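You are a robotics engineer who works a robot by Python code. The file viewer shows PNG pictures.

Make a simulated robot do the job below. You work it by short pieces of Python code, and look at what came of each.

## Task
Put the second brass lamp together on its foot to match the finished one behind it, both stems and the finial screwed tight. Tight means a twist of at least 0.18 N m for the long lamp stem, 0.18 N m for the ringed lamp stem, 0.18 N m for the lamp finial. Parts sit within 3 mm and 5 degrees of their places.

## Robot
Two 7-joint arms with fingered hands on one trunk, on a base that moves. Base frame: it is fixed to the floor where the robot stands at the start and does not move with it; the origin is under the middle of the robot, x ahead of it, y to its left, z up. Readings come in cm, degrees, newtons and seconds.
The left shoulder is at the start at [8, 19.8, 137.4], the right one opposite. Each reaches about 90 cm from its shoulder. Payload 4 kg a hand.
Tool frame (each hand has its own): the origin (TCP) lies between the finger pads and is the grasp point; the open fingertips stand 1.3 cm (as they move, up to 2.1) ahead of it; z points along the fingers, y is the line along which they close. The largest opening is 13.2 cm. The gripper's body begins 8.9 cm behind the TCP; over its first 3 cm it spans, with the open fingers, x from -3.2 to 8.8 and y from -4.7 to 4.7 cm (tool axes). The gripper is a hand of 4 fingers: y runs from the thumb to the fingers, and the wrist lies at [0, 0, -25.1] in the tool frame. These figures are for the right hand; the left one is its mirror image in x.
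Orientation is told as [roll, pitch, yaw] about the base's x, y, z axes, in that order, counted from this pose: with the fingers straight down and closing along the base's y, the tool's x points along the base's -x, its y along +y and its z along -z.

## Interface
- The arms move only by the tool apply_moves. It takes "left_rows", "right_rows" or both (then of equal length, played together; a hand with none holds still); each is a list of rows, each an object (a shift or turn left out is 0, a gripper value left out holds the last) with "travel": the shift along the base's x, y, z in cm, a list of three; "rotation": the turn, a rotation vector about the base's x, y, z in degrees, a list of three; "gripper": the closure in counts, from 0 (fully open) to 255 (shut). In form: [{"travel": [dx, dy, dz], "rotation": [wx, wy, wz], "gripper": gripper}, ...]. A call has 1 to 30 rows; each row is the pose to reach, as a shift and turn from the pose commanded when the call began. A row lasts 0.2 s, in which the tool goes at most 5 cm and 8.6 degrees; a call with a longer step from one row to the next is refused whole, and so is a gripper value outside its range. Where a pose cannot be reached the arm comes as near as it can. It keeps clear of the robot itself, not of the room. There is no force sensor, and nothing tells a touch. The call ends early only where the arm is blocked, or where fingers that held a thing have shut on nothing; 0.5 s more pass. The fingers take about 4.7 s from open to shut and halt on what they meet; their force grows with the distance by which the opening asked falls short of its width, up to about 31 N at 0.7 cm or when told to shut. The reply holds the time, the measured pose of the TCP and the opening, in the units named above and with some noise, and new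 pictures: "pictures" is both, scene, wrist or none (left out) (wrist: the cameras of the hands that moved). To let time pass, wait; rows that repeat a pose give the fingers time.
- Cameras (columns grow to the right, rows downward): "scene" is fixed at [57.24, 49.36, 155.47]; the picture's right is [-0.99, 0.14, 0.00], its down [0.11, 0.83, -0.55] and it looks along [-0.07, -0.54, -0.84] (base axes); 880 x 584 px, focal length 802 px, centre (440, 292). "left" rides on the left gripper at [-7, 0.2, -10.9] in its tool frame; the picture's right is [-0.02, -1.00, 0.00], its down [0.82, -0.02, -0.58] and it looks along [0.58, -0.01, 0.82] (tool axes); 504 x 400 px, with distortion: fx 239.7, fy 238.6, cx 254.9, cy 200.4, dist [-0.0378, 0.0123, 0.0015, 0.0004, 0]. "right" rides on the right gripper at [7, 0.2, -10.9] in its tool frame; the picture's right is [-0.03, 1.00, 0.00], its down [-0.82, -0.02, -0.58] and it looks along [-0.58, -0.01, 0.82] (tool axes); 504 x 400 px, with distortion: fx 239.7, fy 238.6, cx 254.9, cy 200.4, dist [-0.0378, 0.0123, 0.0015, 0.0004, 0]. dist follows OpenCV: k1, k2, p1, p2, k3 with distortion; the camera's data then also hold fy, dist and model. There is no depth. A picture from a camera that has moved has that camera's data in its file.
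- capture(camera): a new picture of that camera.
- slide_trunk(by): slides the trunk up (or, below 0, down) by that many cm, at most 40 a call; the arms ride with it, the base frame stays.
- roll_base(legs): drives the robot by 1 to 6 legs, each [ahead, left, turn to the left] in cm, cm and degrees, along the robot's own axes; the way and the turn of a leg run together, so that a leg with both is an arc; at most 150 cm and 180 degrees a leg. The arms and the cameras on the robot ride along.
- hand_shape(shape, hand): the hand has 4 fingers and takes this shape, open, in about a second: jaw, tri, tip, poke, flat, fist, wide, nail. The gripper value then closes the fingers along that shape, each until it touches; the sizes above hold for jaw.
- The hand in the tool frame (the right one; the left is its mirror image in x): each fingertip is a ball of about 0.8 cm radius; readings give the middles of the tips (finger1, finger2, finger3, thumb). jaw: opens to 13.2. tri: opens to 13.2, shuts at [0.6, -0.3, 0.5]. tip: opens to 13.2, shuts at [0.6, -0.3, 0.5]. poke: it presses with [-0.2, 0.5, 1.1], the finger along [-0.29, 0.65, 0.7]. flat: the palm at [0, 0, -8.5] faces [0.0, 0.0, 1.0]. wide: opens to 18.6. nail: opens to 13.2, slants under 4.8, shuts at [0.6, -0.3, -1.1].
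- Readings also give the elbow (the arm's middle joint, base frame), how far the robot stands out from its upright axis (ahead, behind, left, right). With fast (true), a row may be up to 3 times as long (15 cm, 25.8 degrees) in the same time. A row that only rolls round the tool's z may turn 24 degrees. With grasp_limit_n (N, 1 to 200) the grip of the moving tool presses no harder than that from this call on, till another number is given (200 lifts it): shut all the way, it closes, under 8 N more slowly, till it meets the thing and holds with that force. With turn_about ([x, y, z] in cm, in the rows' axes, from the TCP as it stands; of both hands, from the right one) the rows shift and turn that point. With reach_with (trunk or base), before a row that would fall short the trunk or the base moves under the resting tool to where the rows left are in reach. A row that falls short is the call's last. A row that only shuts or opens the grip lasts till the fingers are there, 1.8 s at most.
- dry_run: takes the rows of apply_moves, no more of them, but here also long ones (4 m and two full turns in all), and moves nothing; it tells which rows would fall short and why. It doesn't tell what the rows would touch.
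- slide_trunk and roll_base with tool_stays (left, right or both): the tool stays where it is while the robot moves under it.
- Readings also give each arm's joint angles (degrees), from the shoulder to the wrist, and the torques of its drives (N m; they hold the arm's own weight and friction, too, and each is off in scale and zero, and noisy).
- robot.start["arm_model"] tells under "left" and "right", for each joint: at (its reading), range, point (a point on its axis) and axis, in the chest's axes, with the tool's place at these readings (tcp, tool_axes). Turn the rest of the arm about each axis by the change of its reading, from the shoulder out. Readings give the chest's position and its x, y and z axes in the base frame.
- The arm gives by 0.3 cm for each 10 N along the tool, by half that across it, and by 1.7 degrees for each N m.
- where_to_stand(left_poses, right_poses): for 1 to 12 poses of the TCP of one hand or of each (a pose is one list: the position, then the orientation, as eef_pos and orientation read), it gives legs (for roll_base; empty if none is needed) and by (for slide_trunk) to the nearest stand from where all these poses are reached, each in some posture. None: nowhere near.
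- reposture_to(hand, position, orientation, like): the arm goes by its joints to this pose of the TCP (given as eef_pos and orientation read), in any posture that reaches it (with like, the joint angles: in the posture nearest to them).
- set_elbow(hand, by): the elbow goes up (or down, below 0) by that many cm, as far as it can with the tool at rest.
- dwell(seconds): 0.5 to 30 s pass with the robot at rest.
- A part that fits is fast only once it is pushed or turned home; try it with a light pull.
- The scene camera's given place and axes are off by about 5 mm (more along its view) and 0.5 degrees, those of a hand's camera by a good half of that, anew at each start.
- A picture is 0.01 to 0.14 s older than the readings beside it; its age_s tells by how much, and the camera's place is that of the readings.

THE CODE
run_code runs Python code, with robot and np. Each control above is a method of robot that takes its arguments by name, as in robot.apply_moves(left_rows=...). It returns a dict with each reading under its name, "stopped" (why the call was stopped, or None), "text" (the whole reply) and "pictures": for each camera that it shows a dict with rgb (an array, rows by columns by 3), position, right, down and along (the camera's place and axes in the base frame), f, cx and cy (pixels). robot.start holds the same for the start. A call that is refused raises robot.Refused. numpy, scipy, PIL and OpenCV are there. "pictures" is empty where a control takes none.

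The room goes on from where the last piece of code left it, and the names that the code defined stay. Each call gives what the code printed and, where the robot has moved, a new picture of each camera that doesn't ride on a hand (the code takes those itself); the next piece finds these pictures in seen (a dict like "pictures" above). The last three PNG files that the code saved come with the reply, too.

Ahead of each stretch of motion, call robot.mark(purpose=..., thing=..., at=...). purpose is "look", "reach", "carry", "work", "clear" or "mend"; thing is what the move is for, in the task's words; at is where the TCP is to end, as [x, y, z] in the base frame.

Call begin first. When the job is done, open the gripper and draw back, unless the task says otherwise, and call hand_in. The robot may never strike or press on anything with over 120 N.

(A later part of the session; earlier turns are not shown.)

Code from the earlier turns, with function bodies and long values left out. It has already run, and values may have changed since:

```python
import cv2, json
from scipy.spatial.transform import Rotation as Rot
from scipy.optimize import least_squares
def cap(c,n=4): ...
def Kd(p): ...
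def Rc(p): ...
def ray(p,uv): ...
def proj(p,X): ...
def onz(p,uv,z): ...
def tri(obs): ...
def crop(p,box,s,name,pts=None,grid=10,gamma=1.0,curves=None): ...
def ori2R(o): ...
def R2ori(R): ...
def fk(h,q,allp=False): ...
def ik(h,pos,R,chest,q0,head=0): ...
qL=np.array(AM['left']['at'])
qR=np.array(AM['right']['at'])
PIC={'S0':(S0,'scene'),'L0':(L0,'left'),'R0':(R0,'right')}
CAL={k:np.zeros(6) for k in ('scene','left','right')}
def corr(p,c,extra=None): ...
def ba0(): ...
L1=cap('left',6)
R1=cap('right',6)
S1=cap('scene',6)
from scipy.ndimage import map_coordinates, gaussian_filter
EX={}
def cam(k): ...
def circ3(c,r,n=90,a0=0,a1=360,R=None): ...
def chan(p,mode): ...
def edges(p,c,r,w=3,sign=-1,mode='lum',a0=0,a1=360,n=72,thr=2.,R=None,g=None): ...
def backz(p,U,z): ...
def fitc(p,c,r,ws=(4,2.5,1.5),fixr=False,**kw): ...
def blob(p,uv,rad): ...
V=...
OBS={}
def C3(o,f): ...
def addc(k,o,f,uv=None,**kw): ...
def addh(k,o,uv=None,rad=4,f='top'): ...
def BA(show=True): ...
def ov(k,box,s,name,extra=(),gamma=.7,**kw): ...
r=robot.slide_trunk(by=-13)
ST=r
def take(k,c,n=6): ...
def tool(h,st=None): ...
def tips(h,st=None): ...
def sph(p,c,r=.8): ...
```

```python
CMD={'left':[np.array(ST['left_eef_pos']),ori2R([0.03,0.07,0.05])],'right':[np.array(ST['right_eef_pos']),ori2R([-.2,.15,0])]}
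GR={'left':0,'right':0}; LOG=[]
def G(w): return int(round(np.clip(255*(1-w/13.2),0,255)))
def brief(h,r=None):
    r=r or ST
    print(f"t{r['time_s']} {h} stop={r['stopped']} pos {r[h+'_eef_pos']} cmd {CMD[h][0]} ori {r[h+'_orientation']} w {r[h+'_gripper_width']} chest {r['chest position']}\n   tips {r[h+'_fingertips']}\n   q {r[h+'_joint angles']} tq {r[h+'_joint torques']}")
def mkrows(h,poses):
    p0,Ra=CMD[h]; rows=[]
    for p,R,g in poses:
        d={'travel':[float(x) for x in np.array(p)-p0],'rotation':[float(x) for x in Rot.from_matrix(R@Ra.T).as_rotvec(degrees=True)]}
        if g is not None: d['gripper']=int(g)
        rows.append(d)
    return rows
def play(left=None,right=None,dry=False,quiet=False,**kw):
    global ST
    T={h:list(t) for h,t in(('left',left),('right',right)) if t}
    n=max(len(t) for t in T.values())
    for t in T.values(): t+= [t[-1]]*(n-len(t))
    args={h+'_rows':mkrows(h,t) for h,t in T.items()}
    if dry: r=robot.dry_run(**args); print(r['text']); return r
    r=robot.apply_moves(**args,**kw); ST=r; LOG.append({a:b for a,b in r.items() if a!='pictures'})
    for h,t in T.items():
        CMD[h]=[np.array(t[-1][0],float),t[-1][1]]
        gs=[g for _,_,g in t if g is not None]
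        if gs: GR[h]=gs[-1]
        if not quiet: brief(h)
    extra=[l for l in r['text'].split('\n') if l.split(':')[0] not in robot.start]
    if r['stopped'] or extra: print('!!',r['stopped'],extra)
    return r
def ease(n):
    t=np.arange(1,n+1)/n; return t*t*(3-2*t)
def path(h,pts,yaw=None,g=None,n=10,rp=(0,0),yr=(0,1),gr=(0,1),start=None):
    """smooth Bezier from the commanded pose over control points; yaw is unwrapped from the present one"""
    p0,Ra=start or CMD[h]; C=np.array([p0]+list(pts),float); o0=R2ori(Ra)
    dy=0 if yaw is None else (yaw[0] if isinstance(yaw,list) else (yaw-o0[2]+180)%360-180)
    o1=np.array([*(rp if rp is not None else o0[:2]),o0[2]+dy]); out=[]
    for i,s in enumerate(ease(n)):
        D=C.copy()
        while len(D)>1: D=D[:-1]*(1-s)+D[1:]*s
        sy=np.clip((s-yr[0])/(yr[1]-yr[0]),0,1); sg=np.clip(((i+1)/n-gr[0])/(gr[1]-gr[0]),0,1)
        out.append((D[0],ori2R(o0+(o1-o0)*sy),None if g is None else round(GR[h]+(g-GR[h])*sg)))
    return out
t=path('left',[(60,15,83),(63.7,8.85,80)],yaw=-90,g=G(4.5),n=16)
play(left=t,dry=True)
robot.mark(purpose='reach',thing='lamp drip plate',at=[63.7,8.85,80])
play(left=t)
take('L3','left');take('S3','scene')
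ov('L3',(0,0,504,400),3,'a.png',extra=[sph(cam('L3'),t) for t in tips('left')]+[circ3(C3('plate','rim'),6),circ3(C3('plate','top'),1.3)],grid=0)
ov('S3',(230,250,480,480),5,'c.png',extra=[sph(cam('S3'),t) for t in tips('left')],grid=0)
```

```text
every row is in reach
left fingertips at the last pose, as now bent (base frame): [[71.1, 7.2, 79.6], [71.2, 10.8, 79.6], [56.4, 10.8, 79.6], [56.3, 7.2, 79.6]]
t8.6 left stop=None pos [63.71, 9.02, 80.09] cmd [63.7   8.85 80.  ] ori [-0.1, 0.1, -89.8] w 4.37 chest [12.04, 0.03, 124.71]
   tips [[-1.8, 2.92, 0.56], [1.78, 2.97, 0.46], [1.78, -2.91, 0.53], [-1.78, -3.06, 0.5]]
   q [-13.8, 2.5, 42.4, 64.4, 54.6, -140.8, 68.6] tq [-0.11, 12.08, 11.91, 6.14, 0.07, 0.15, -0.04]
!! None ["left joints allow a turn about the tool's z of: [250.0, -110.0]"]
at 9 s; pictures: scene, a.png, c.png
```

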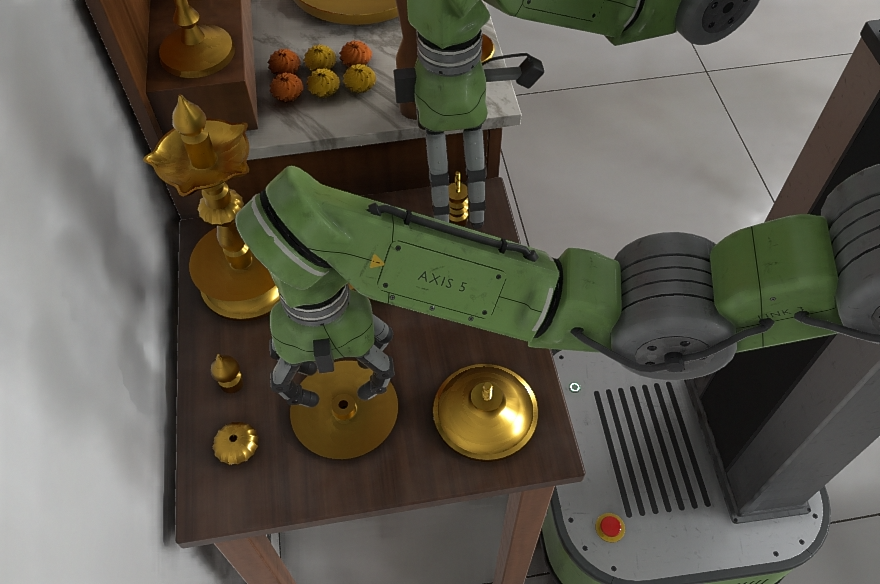

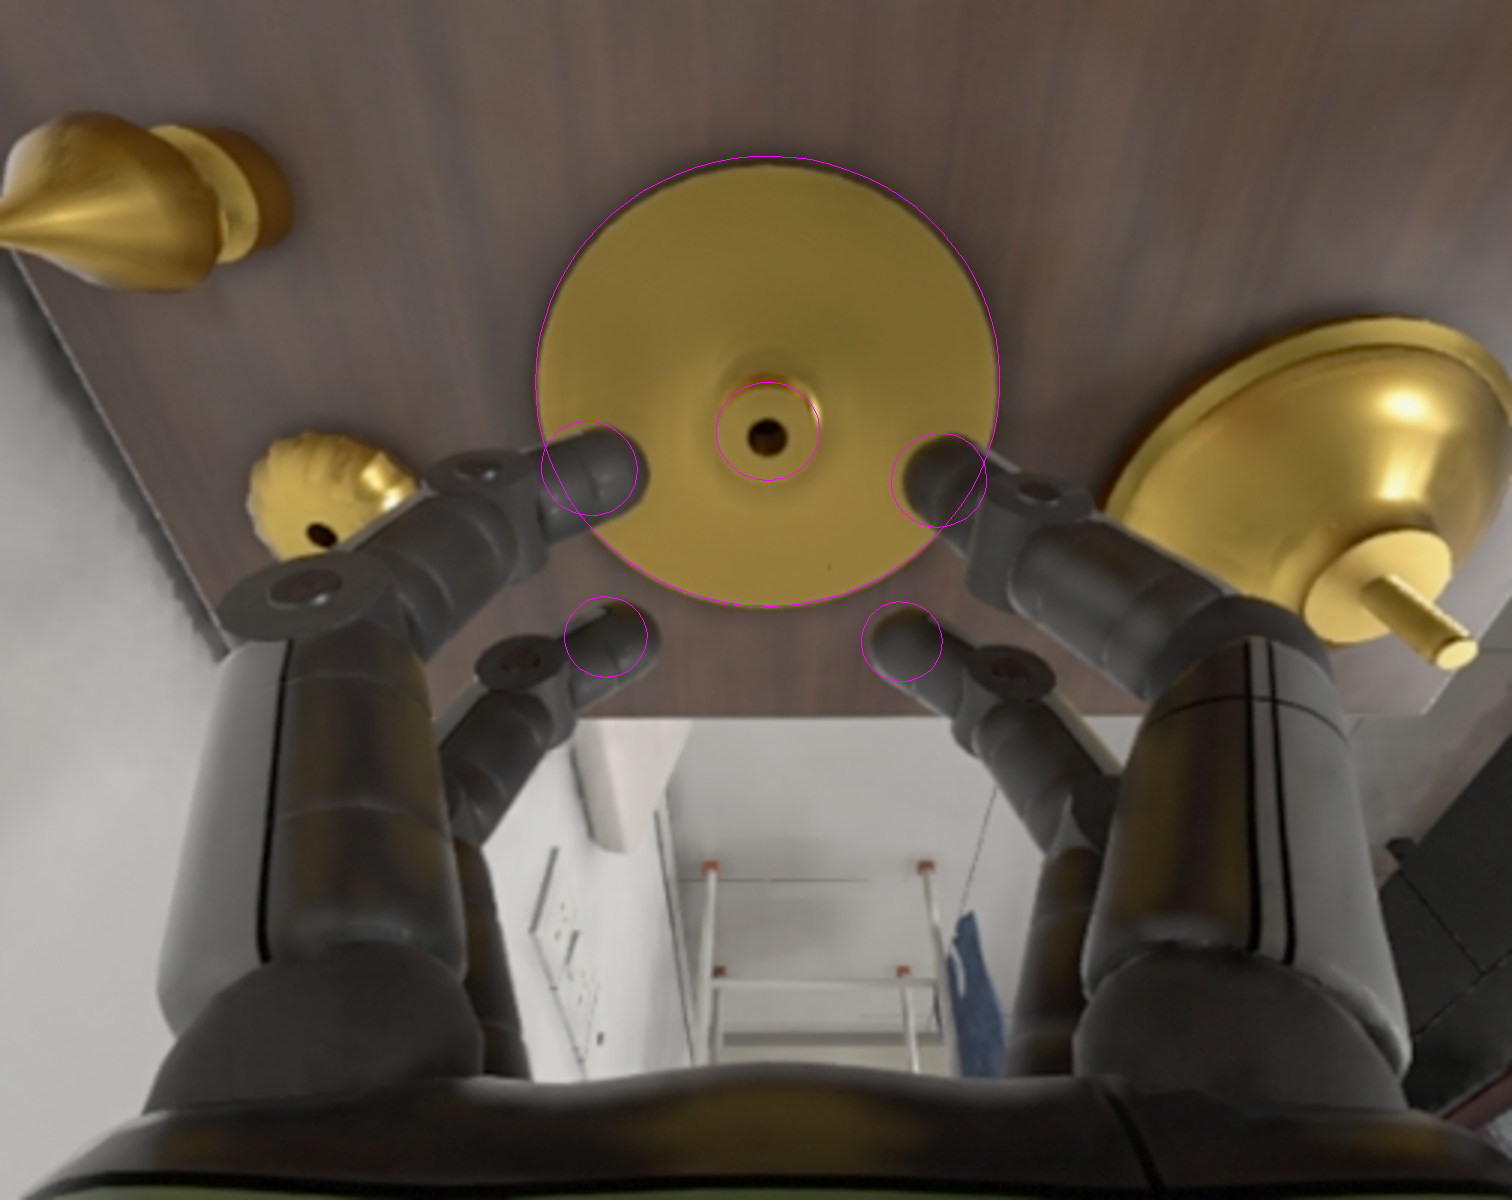

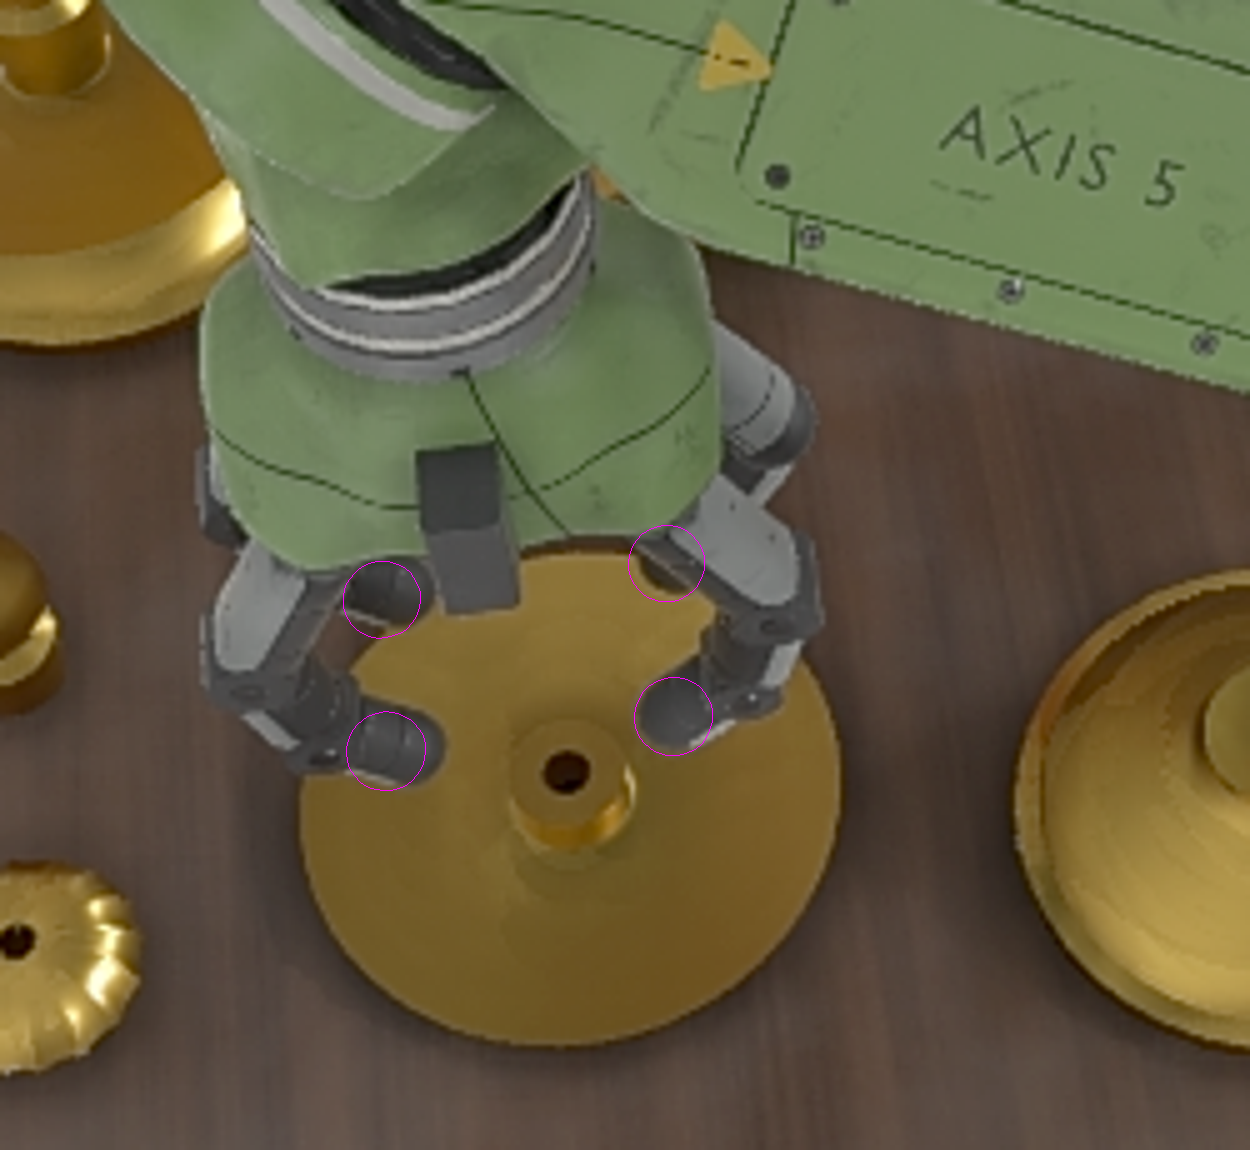

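```python
addc('L2','plate','rim');addc('L2','foot','rim',mode='lum');addc('L3','plate','rim',ws=(5,2.5,1.5));addc('L3','foot','rim');addh('L3','plate',(255.5,145.5),9)
addc('L3','foot','top',(459,195),ws=(3,1.5,1))
addc('R2','foot','rim');addc('R2','long','top',ws=(2,1.5,1));addc('R2','ring','top',ws=(2,1.5,1));addh('R2','bowl',None,5);addc('R2','ref','rim',mode='yel',thr=8)
addh('L3','knob',(106.8,177.6),5.5)
BA()
ov('L3',(0,0,504,260),4,'a.png',extra=[sph(cam('L3'),t) for t in tips('left')]+[circ3(C3('plate','rim'),6),circ3(C3('plate','top'),1.3)],grid=0)
ov('S3',(230,250,480,480),5,'c.png',extra=[sph(cam('S3'),t) for t in tips('left')],grid=0)
ov('R2',(0,0,504,320),4,'b.png',extra=[sph(cam('R2'),t) for t in tips('right')],grid=0)
```

```text
L2 plate rim [63.45  8.89 72.79] 5.941 17 17
L2 foot rim [48.05 11.27 72.89] 5.766 55 58
L3 plate rim [63.52  8.97 72.79] 5.945 62 62
L3 foot rim [48.13 11.4  72.89] 5.791 23 26
L3 plate [255.38 145.33] [63.51  8.95 73.68]
L3 foot top [48.17 11.34 76.29] 1.688 64 68
R2 foot rim [48.11 11.22 72.89] 5.791 55 56
R2 long top [44.94 -2.15 79.61] 1.406 65 65
R2 ring top [ 47.28 -16.25  77.83] 1.392 44 51
R2 bowl [262.47 189.94] [58.47 -9.42 74.44]
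R2 ref rim [ 74.11 -10.18  76.9 ] 5.998 52 52
L3 knob [107.16 178.52] [75.18 11.69 74.53]
scene [-0.22  0.33  1.54 -0.33  0.59 -0.02] [0.23 0.24 0.27 0.13 0.15 0.14]
left [-0.05 -0.1  -0.1  -0.06 -0.16  0.25] [0.07 0.14 0.2  0.11 0.13 0.14]
right [ 0.14  0.06 -0.35 -0.12 -0.23  0.39] [0.09 0.15 0.2  0.09 0.12 0.15]
foot_x 48.14±0.04; foot_y 11.33±0.04; plate_x 63.66±0.06; plate_y 8.92±0.06; knob_x 75.49±0.08; knob_y 11.71±0.08; bowl_x 58.65±0.07; bowl_y -9.42±0.07; long_x 44.98±0.05; long_y -2.12±0.05; ring_x 47.38±0.08; ring_y -16.32±0.07; fin_x 76.40±10.00; fin_y 3.40±10.00; ref_x 74.37±0.09; ref_y -10.15±0.10; foot_top_z 76.12±0.24; foot_top_r 1.69±0.01; foot_rim_z 72.72±0.24; foot_rim_r 5.81±0.02; plate_rim_z 72.60±0.24; plate_rim_r 6.01±0.02; plate_top_z 73.49±0.24; knob_top_z 74.32±0.24; bowl_top_z 74.28±0.25; long_top_z 79.50±0.24; long_top_r 1.42±0.01; ring_top_z 77.70±0.25; ring_top_r 1.40±0.02; ref_rim_z 76.77±0.25; ref_rim_r 6.03±0.03
cost 64.06506462235706
at 9 s; pictures: c.png
```

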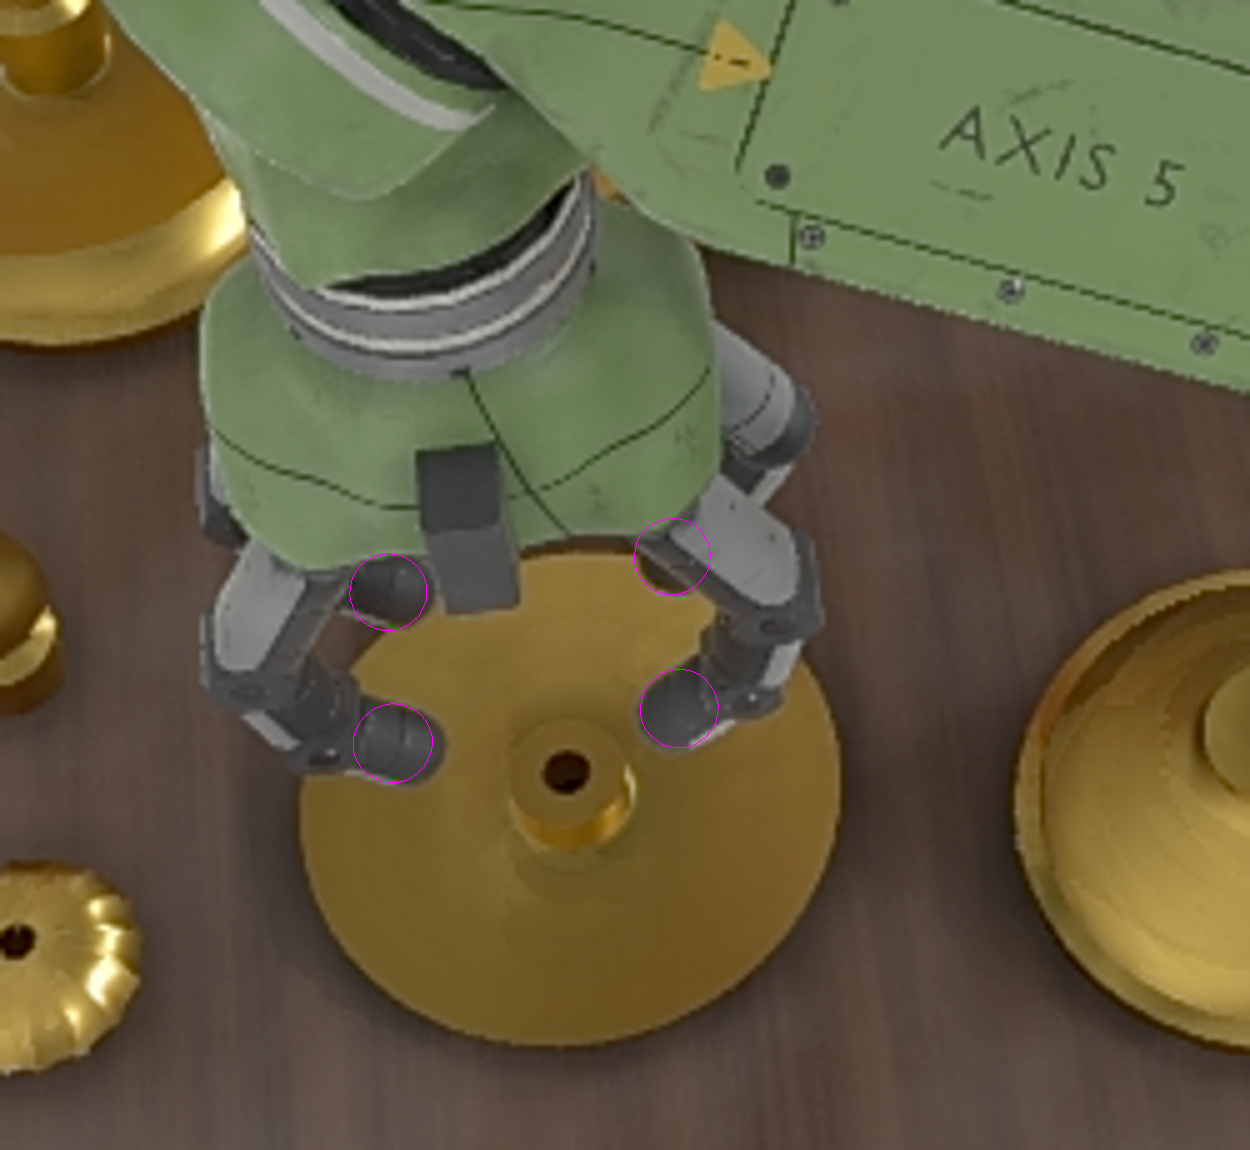

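View /workdir/runs/start0/a.png

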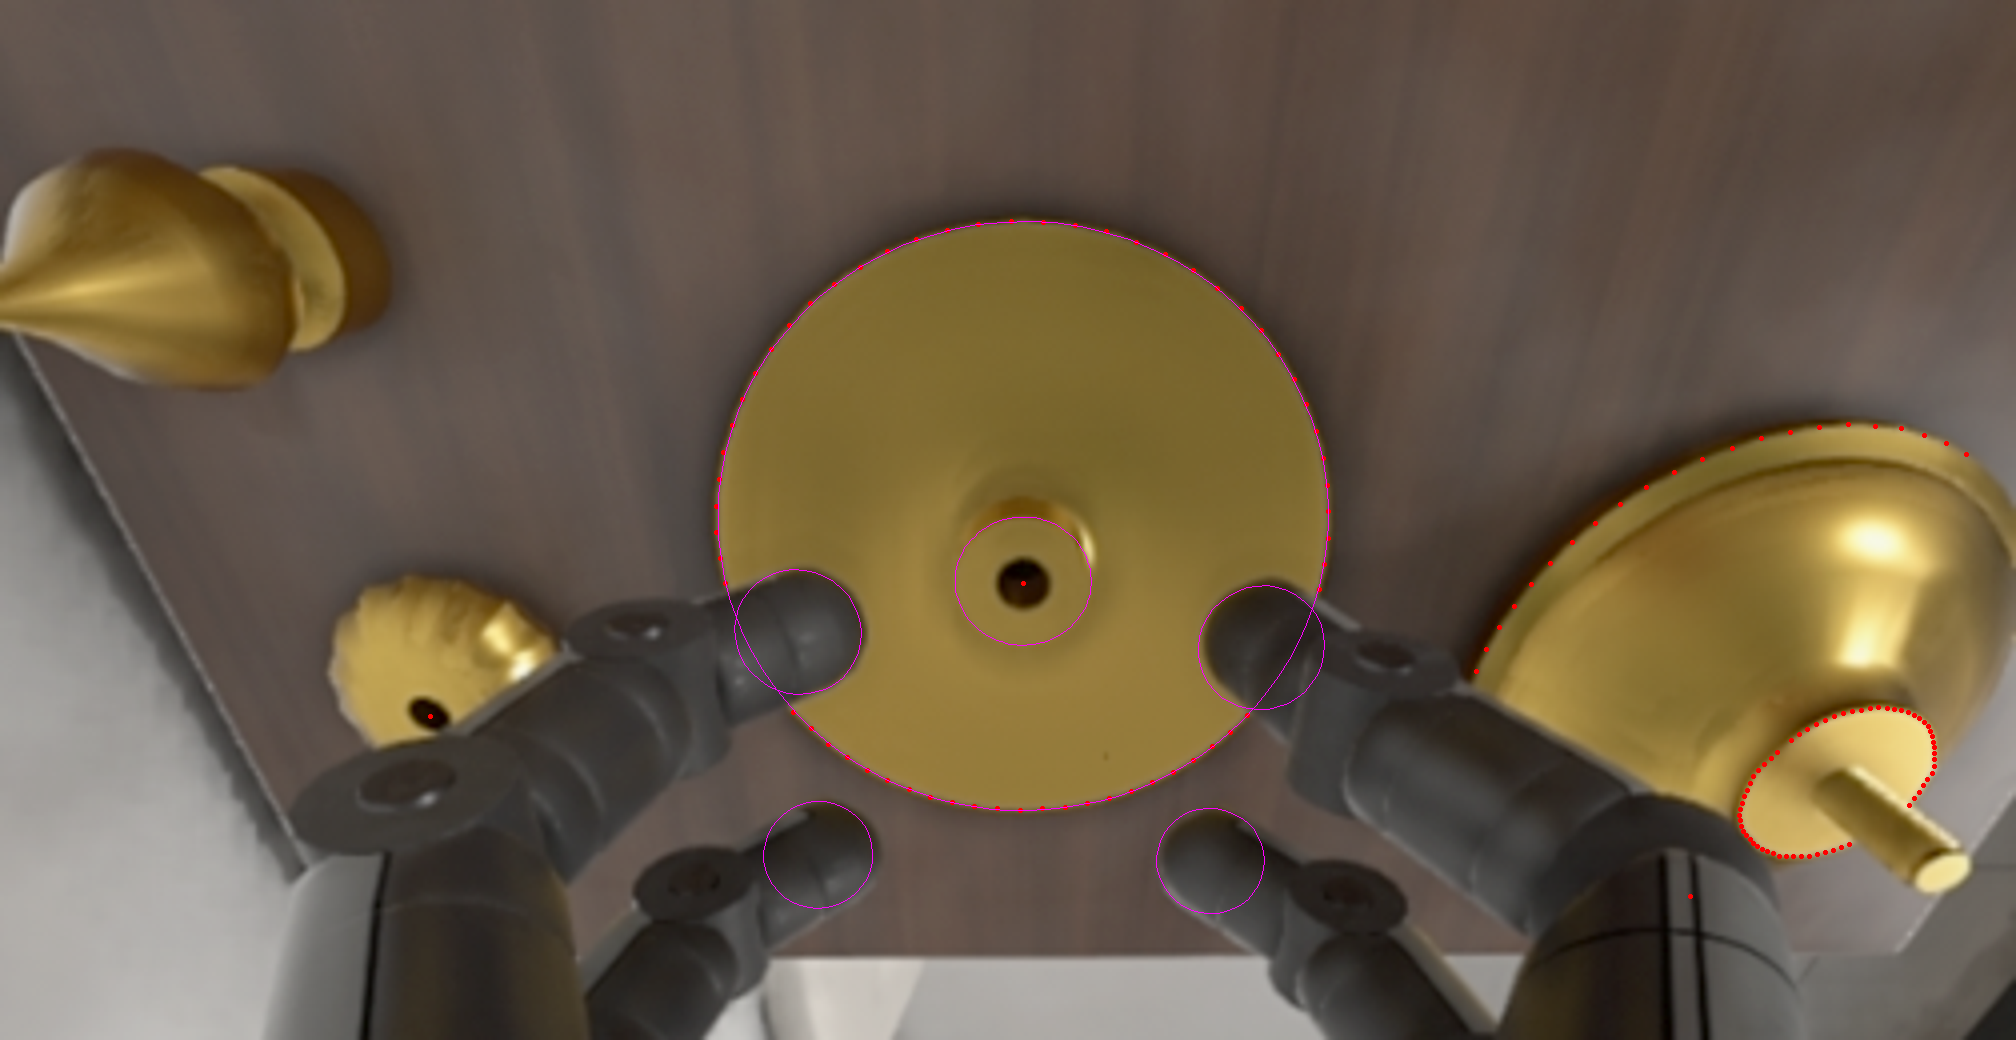

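```python
print(EX)
def resync(h,w=1.):
    CMD[h][0]=CMD[h][0]+w*(np.array(ST[h+'_eef_pos'])-CMD[h][0])
resync('left',.8)
tg=[V['plate_x'],V['plate_y'],73.76]
robot.mark(purpose='reach',thing='lamp drip plate',at=tg)
play(left=path('left',[tg],g=G(2.2),n=9))
take('L4','left')
play(left=[(CMD['left'][0],CMD['left'][1],255)]*2,grasp_limit_n=15)
take('L5','left');take('S5','scene')
N=[0]
def fn():
    N[0]+=1; return f'p{N[0]}.png'
ov('L5',(100,60,410,320),5,fn(),extra=[sph(cam('L5'),t) for t in tips('left')]+[circ3(C3('plate','rim'),6),circ3(C3('plate','top'),1.3)],grid=0)
ov('S5',(270,330,420,480),7,fn(),extra=[sph(cam('S5'),t) for t in tips('left')],grid=0)
```

```text
{'L0': array([-0.04,  0.02, -0.  ,  0.03,  0.07, -0.02]), 'L1': array([ 0.01, -0.02,  0.  , -0.04, -0.  ,  0.05]), 'R0': array([-0.01,  0.04,  0.01,  0.  , -0.05,  0.03]), 'R1': array([ 0.02, -0.  , -0.04,  0.01,  0.04, -0.03]), 'L2': array([ 0.03,  0.01, -0.02, -0.  , -0.02,  0.01]), 'L3': array([ 0.  , -0.  ,  0.02, -0.05, -0.01, -0.01]), 'R2': array([-0.02, -0.03,  0.03, -0.01,  0.01,  0.03])}
t10.9 left stop=None pos [63.74, 8.88, 73.57] cmd [63.66  8.92 73.76] ori [-0.1, -0.1, -90.3] w 2.2 chest [11.95, -0.11, 124.41]
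   tips [[-1.82, 1.81, 0.5], [1.8, 1.92, 0.47], [1.83, -1.75, 0.53], [-1.77, -1.79, 0.41]]
   q [-13.8, 5.2, 31.7, 64.6, 45.1, -127.0, 58.7] tq [-0.28, 11.62, 11.14, 5.41, 0.21, 0.02, -0.05]
!! None ["left joints allow a turn about the tool's z of: [230.0, -120.0]"]
t13.1 left stop=None pos [63.69, 8.89, 73.62] cmd [63.66  8.92 73.76] ori [-0.2, -0.1, -90.3] w 0.0 chest [11.99, -0.1, 124.41]
   tips [[-1.86, 0.48, 0.4], [1.79, 0.16, 0.32], [1.82, -0.38, 0.48], [-1.86, -0.29, 0.4]]
   q [-13.9, 5.1, 31.9, 64.7, 45.3, -127.2, 58.8] tq [-0.52, 12.44, 12.39, 6.4, 0.14, 0.1, -0.11]
!! None ["left joints allow a turn about the tool's z of: [230.0, -120.0]"]
at 13 s; pictures: scene, p1.png, p2.png
```

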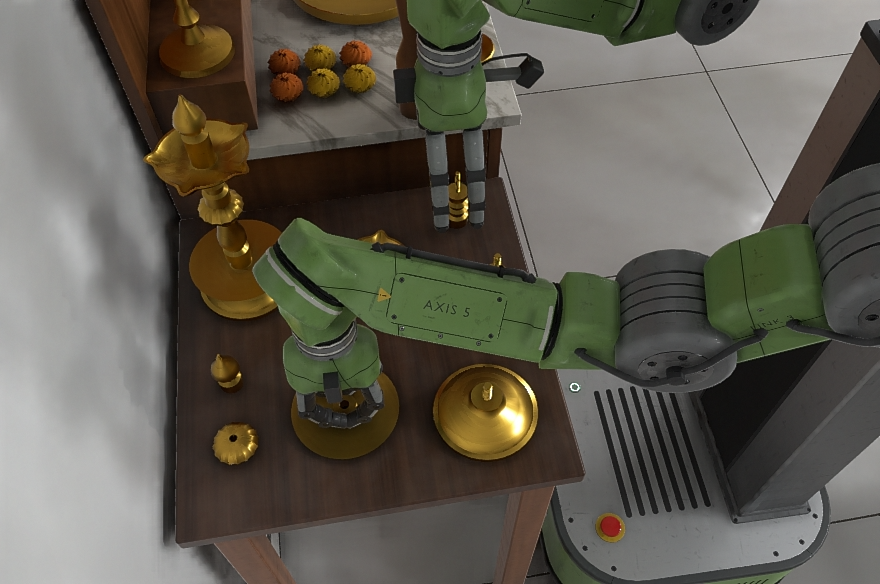

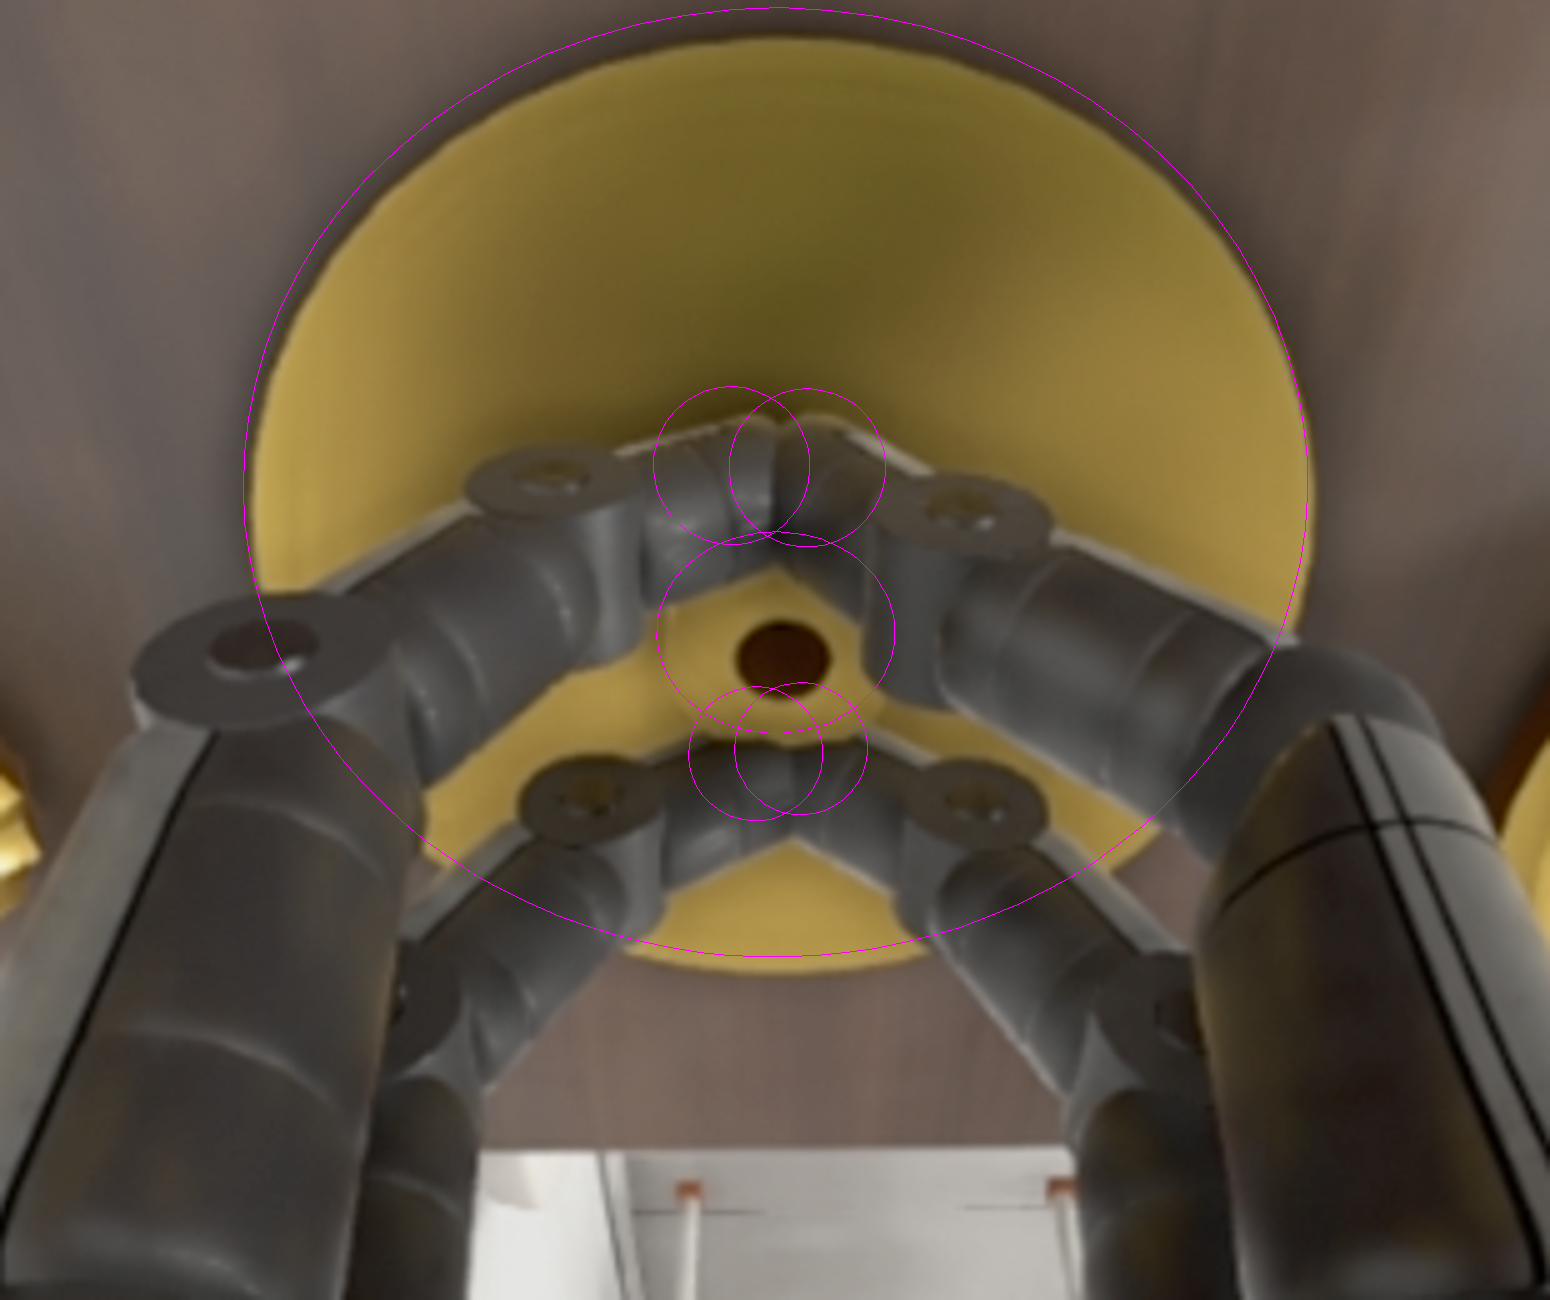

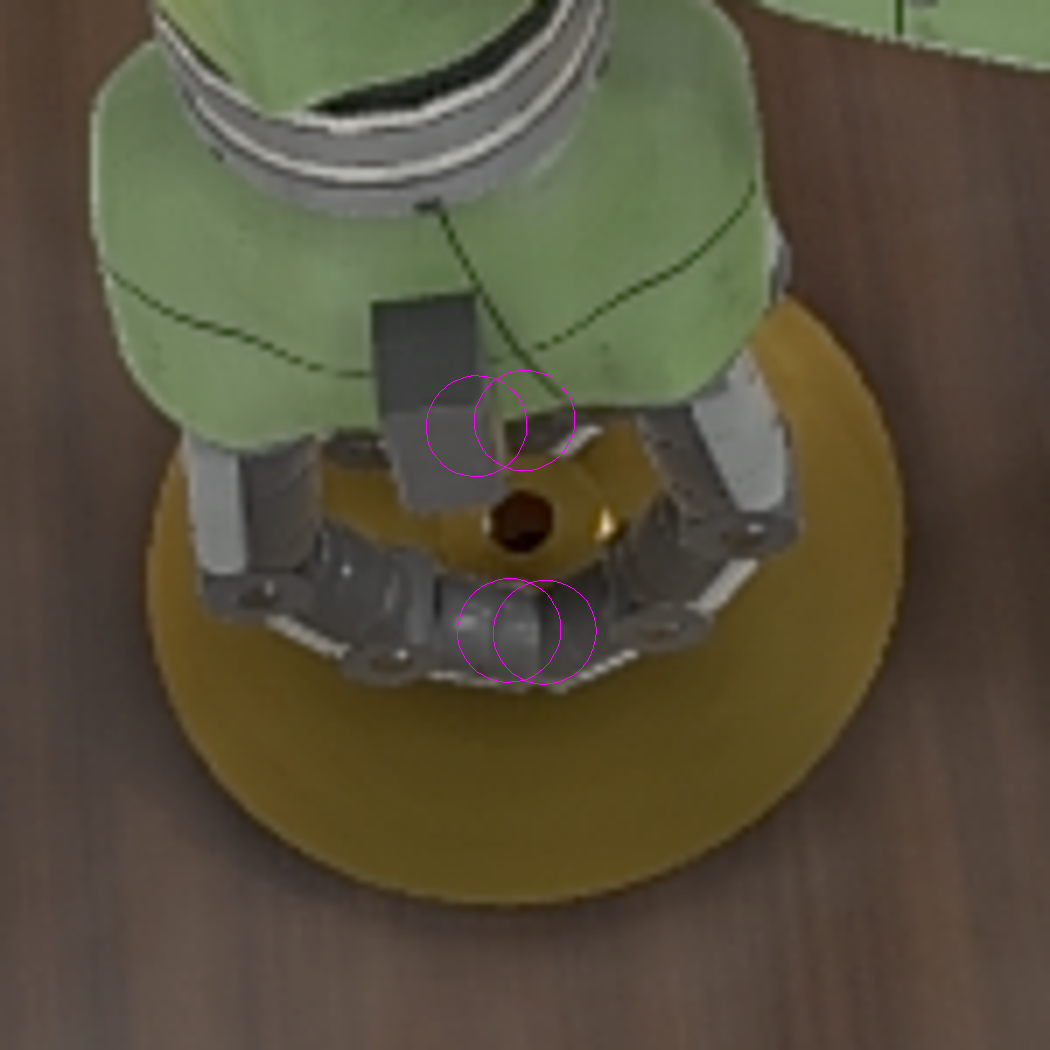

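```python
take('L5b','left')
for k in ['L2','L3','L4','L5','L5b']:
    p=PIC[k][0]; t,R=tool('left',p['st']); print(k,p['position'],R.T@(p['position']-t),np.round(1000*R.T@p['along']),np.round(1000*p['along']),p['age_s'])
ov('L4',(0,0,504,400),3,fn(),extra=[sph(cam('L4'),t) for t in tips('left',PIC['L4'][0]['st'])]+[circ3(C3('plate','rim'),6),circ3(C3('plate','top'),1.3)],grid=0)
ov('L5b',(0,0,504,400),3,fn(),extra=[sph(cam('L5b'),t) for t in tips('left')]+[circ3(C3('plate','rim'),6),circ3(C3('plate','top'),1.3),circ3(C3('foot','rim'),5.8)],grid=0)
```

```text
L2 [57.92 23.96 93.72] [ -6.93   0.24 -10.87] [577. -13. 817.] [-578.  -13. -816.] 0.05
L3 [63.9   1.99 90.84] [ -7.01   0.15 -10.76] [575. -14. 818.] [ -18.  577. -817.] 0.028
L4 [63.85  2.09 84.55] [ -6.81   0.13 -10.97] [579. -16. 815.] [ -14.  578. -816.] 0.025
L5 [63.81  2.1  84.59] [ -6.81   0.12 -10.96] [579. -14. 815.] [ -14.  578. -816.] 0.038
L5b [63.81  2.1  84.59] [ -6.81   0.12 -10.96] [579. -14. 815.] [ -14.  578. -816.] 0.038
at 13 s; pictures: p3.png, p4.png
```

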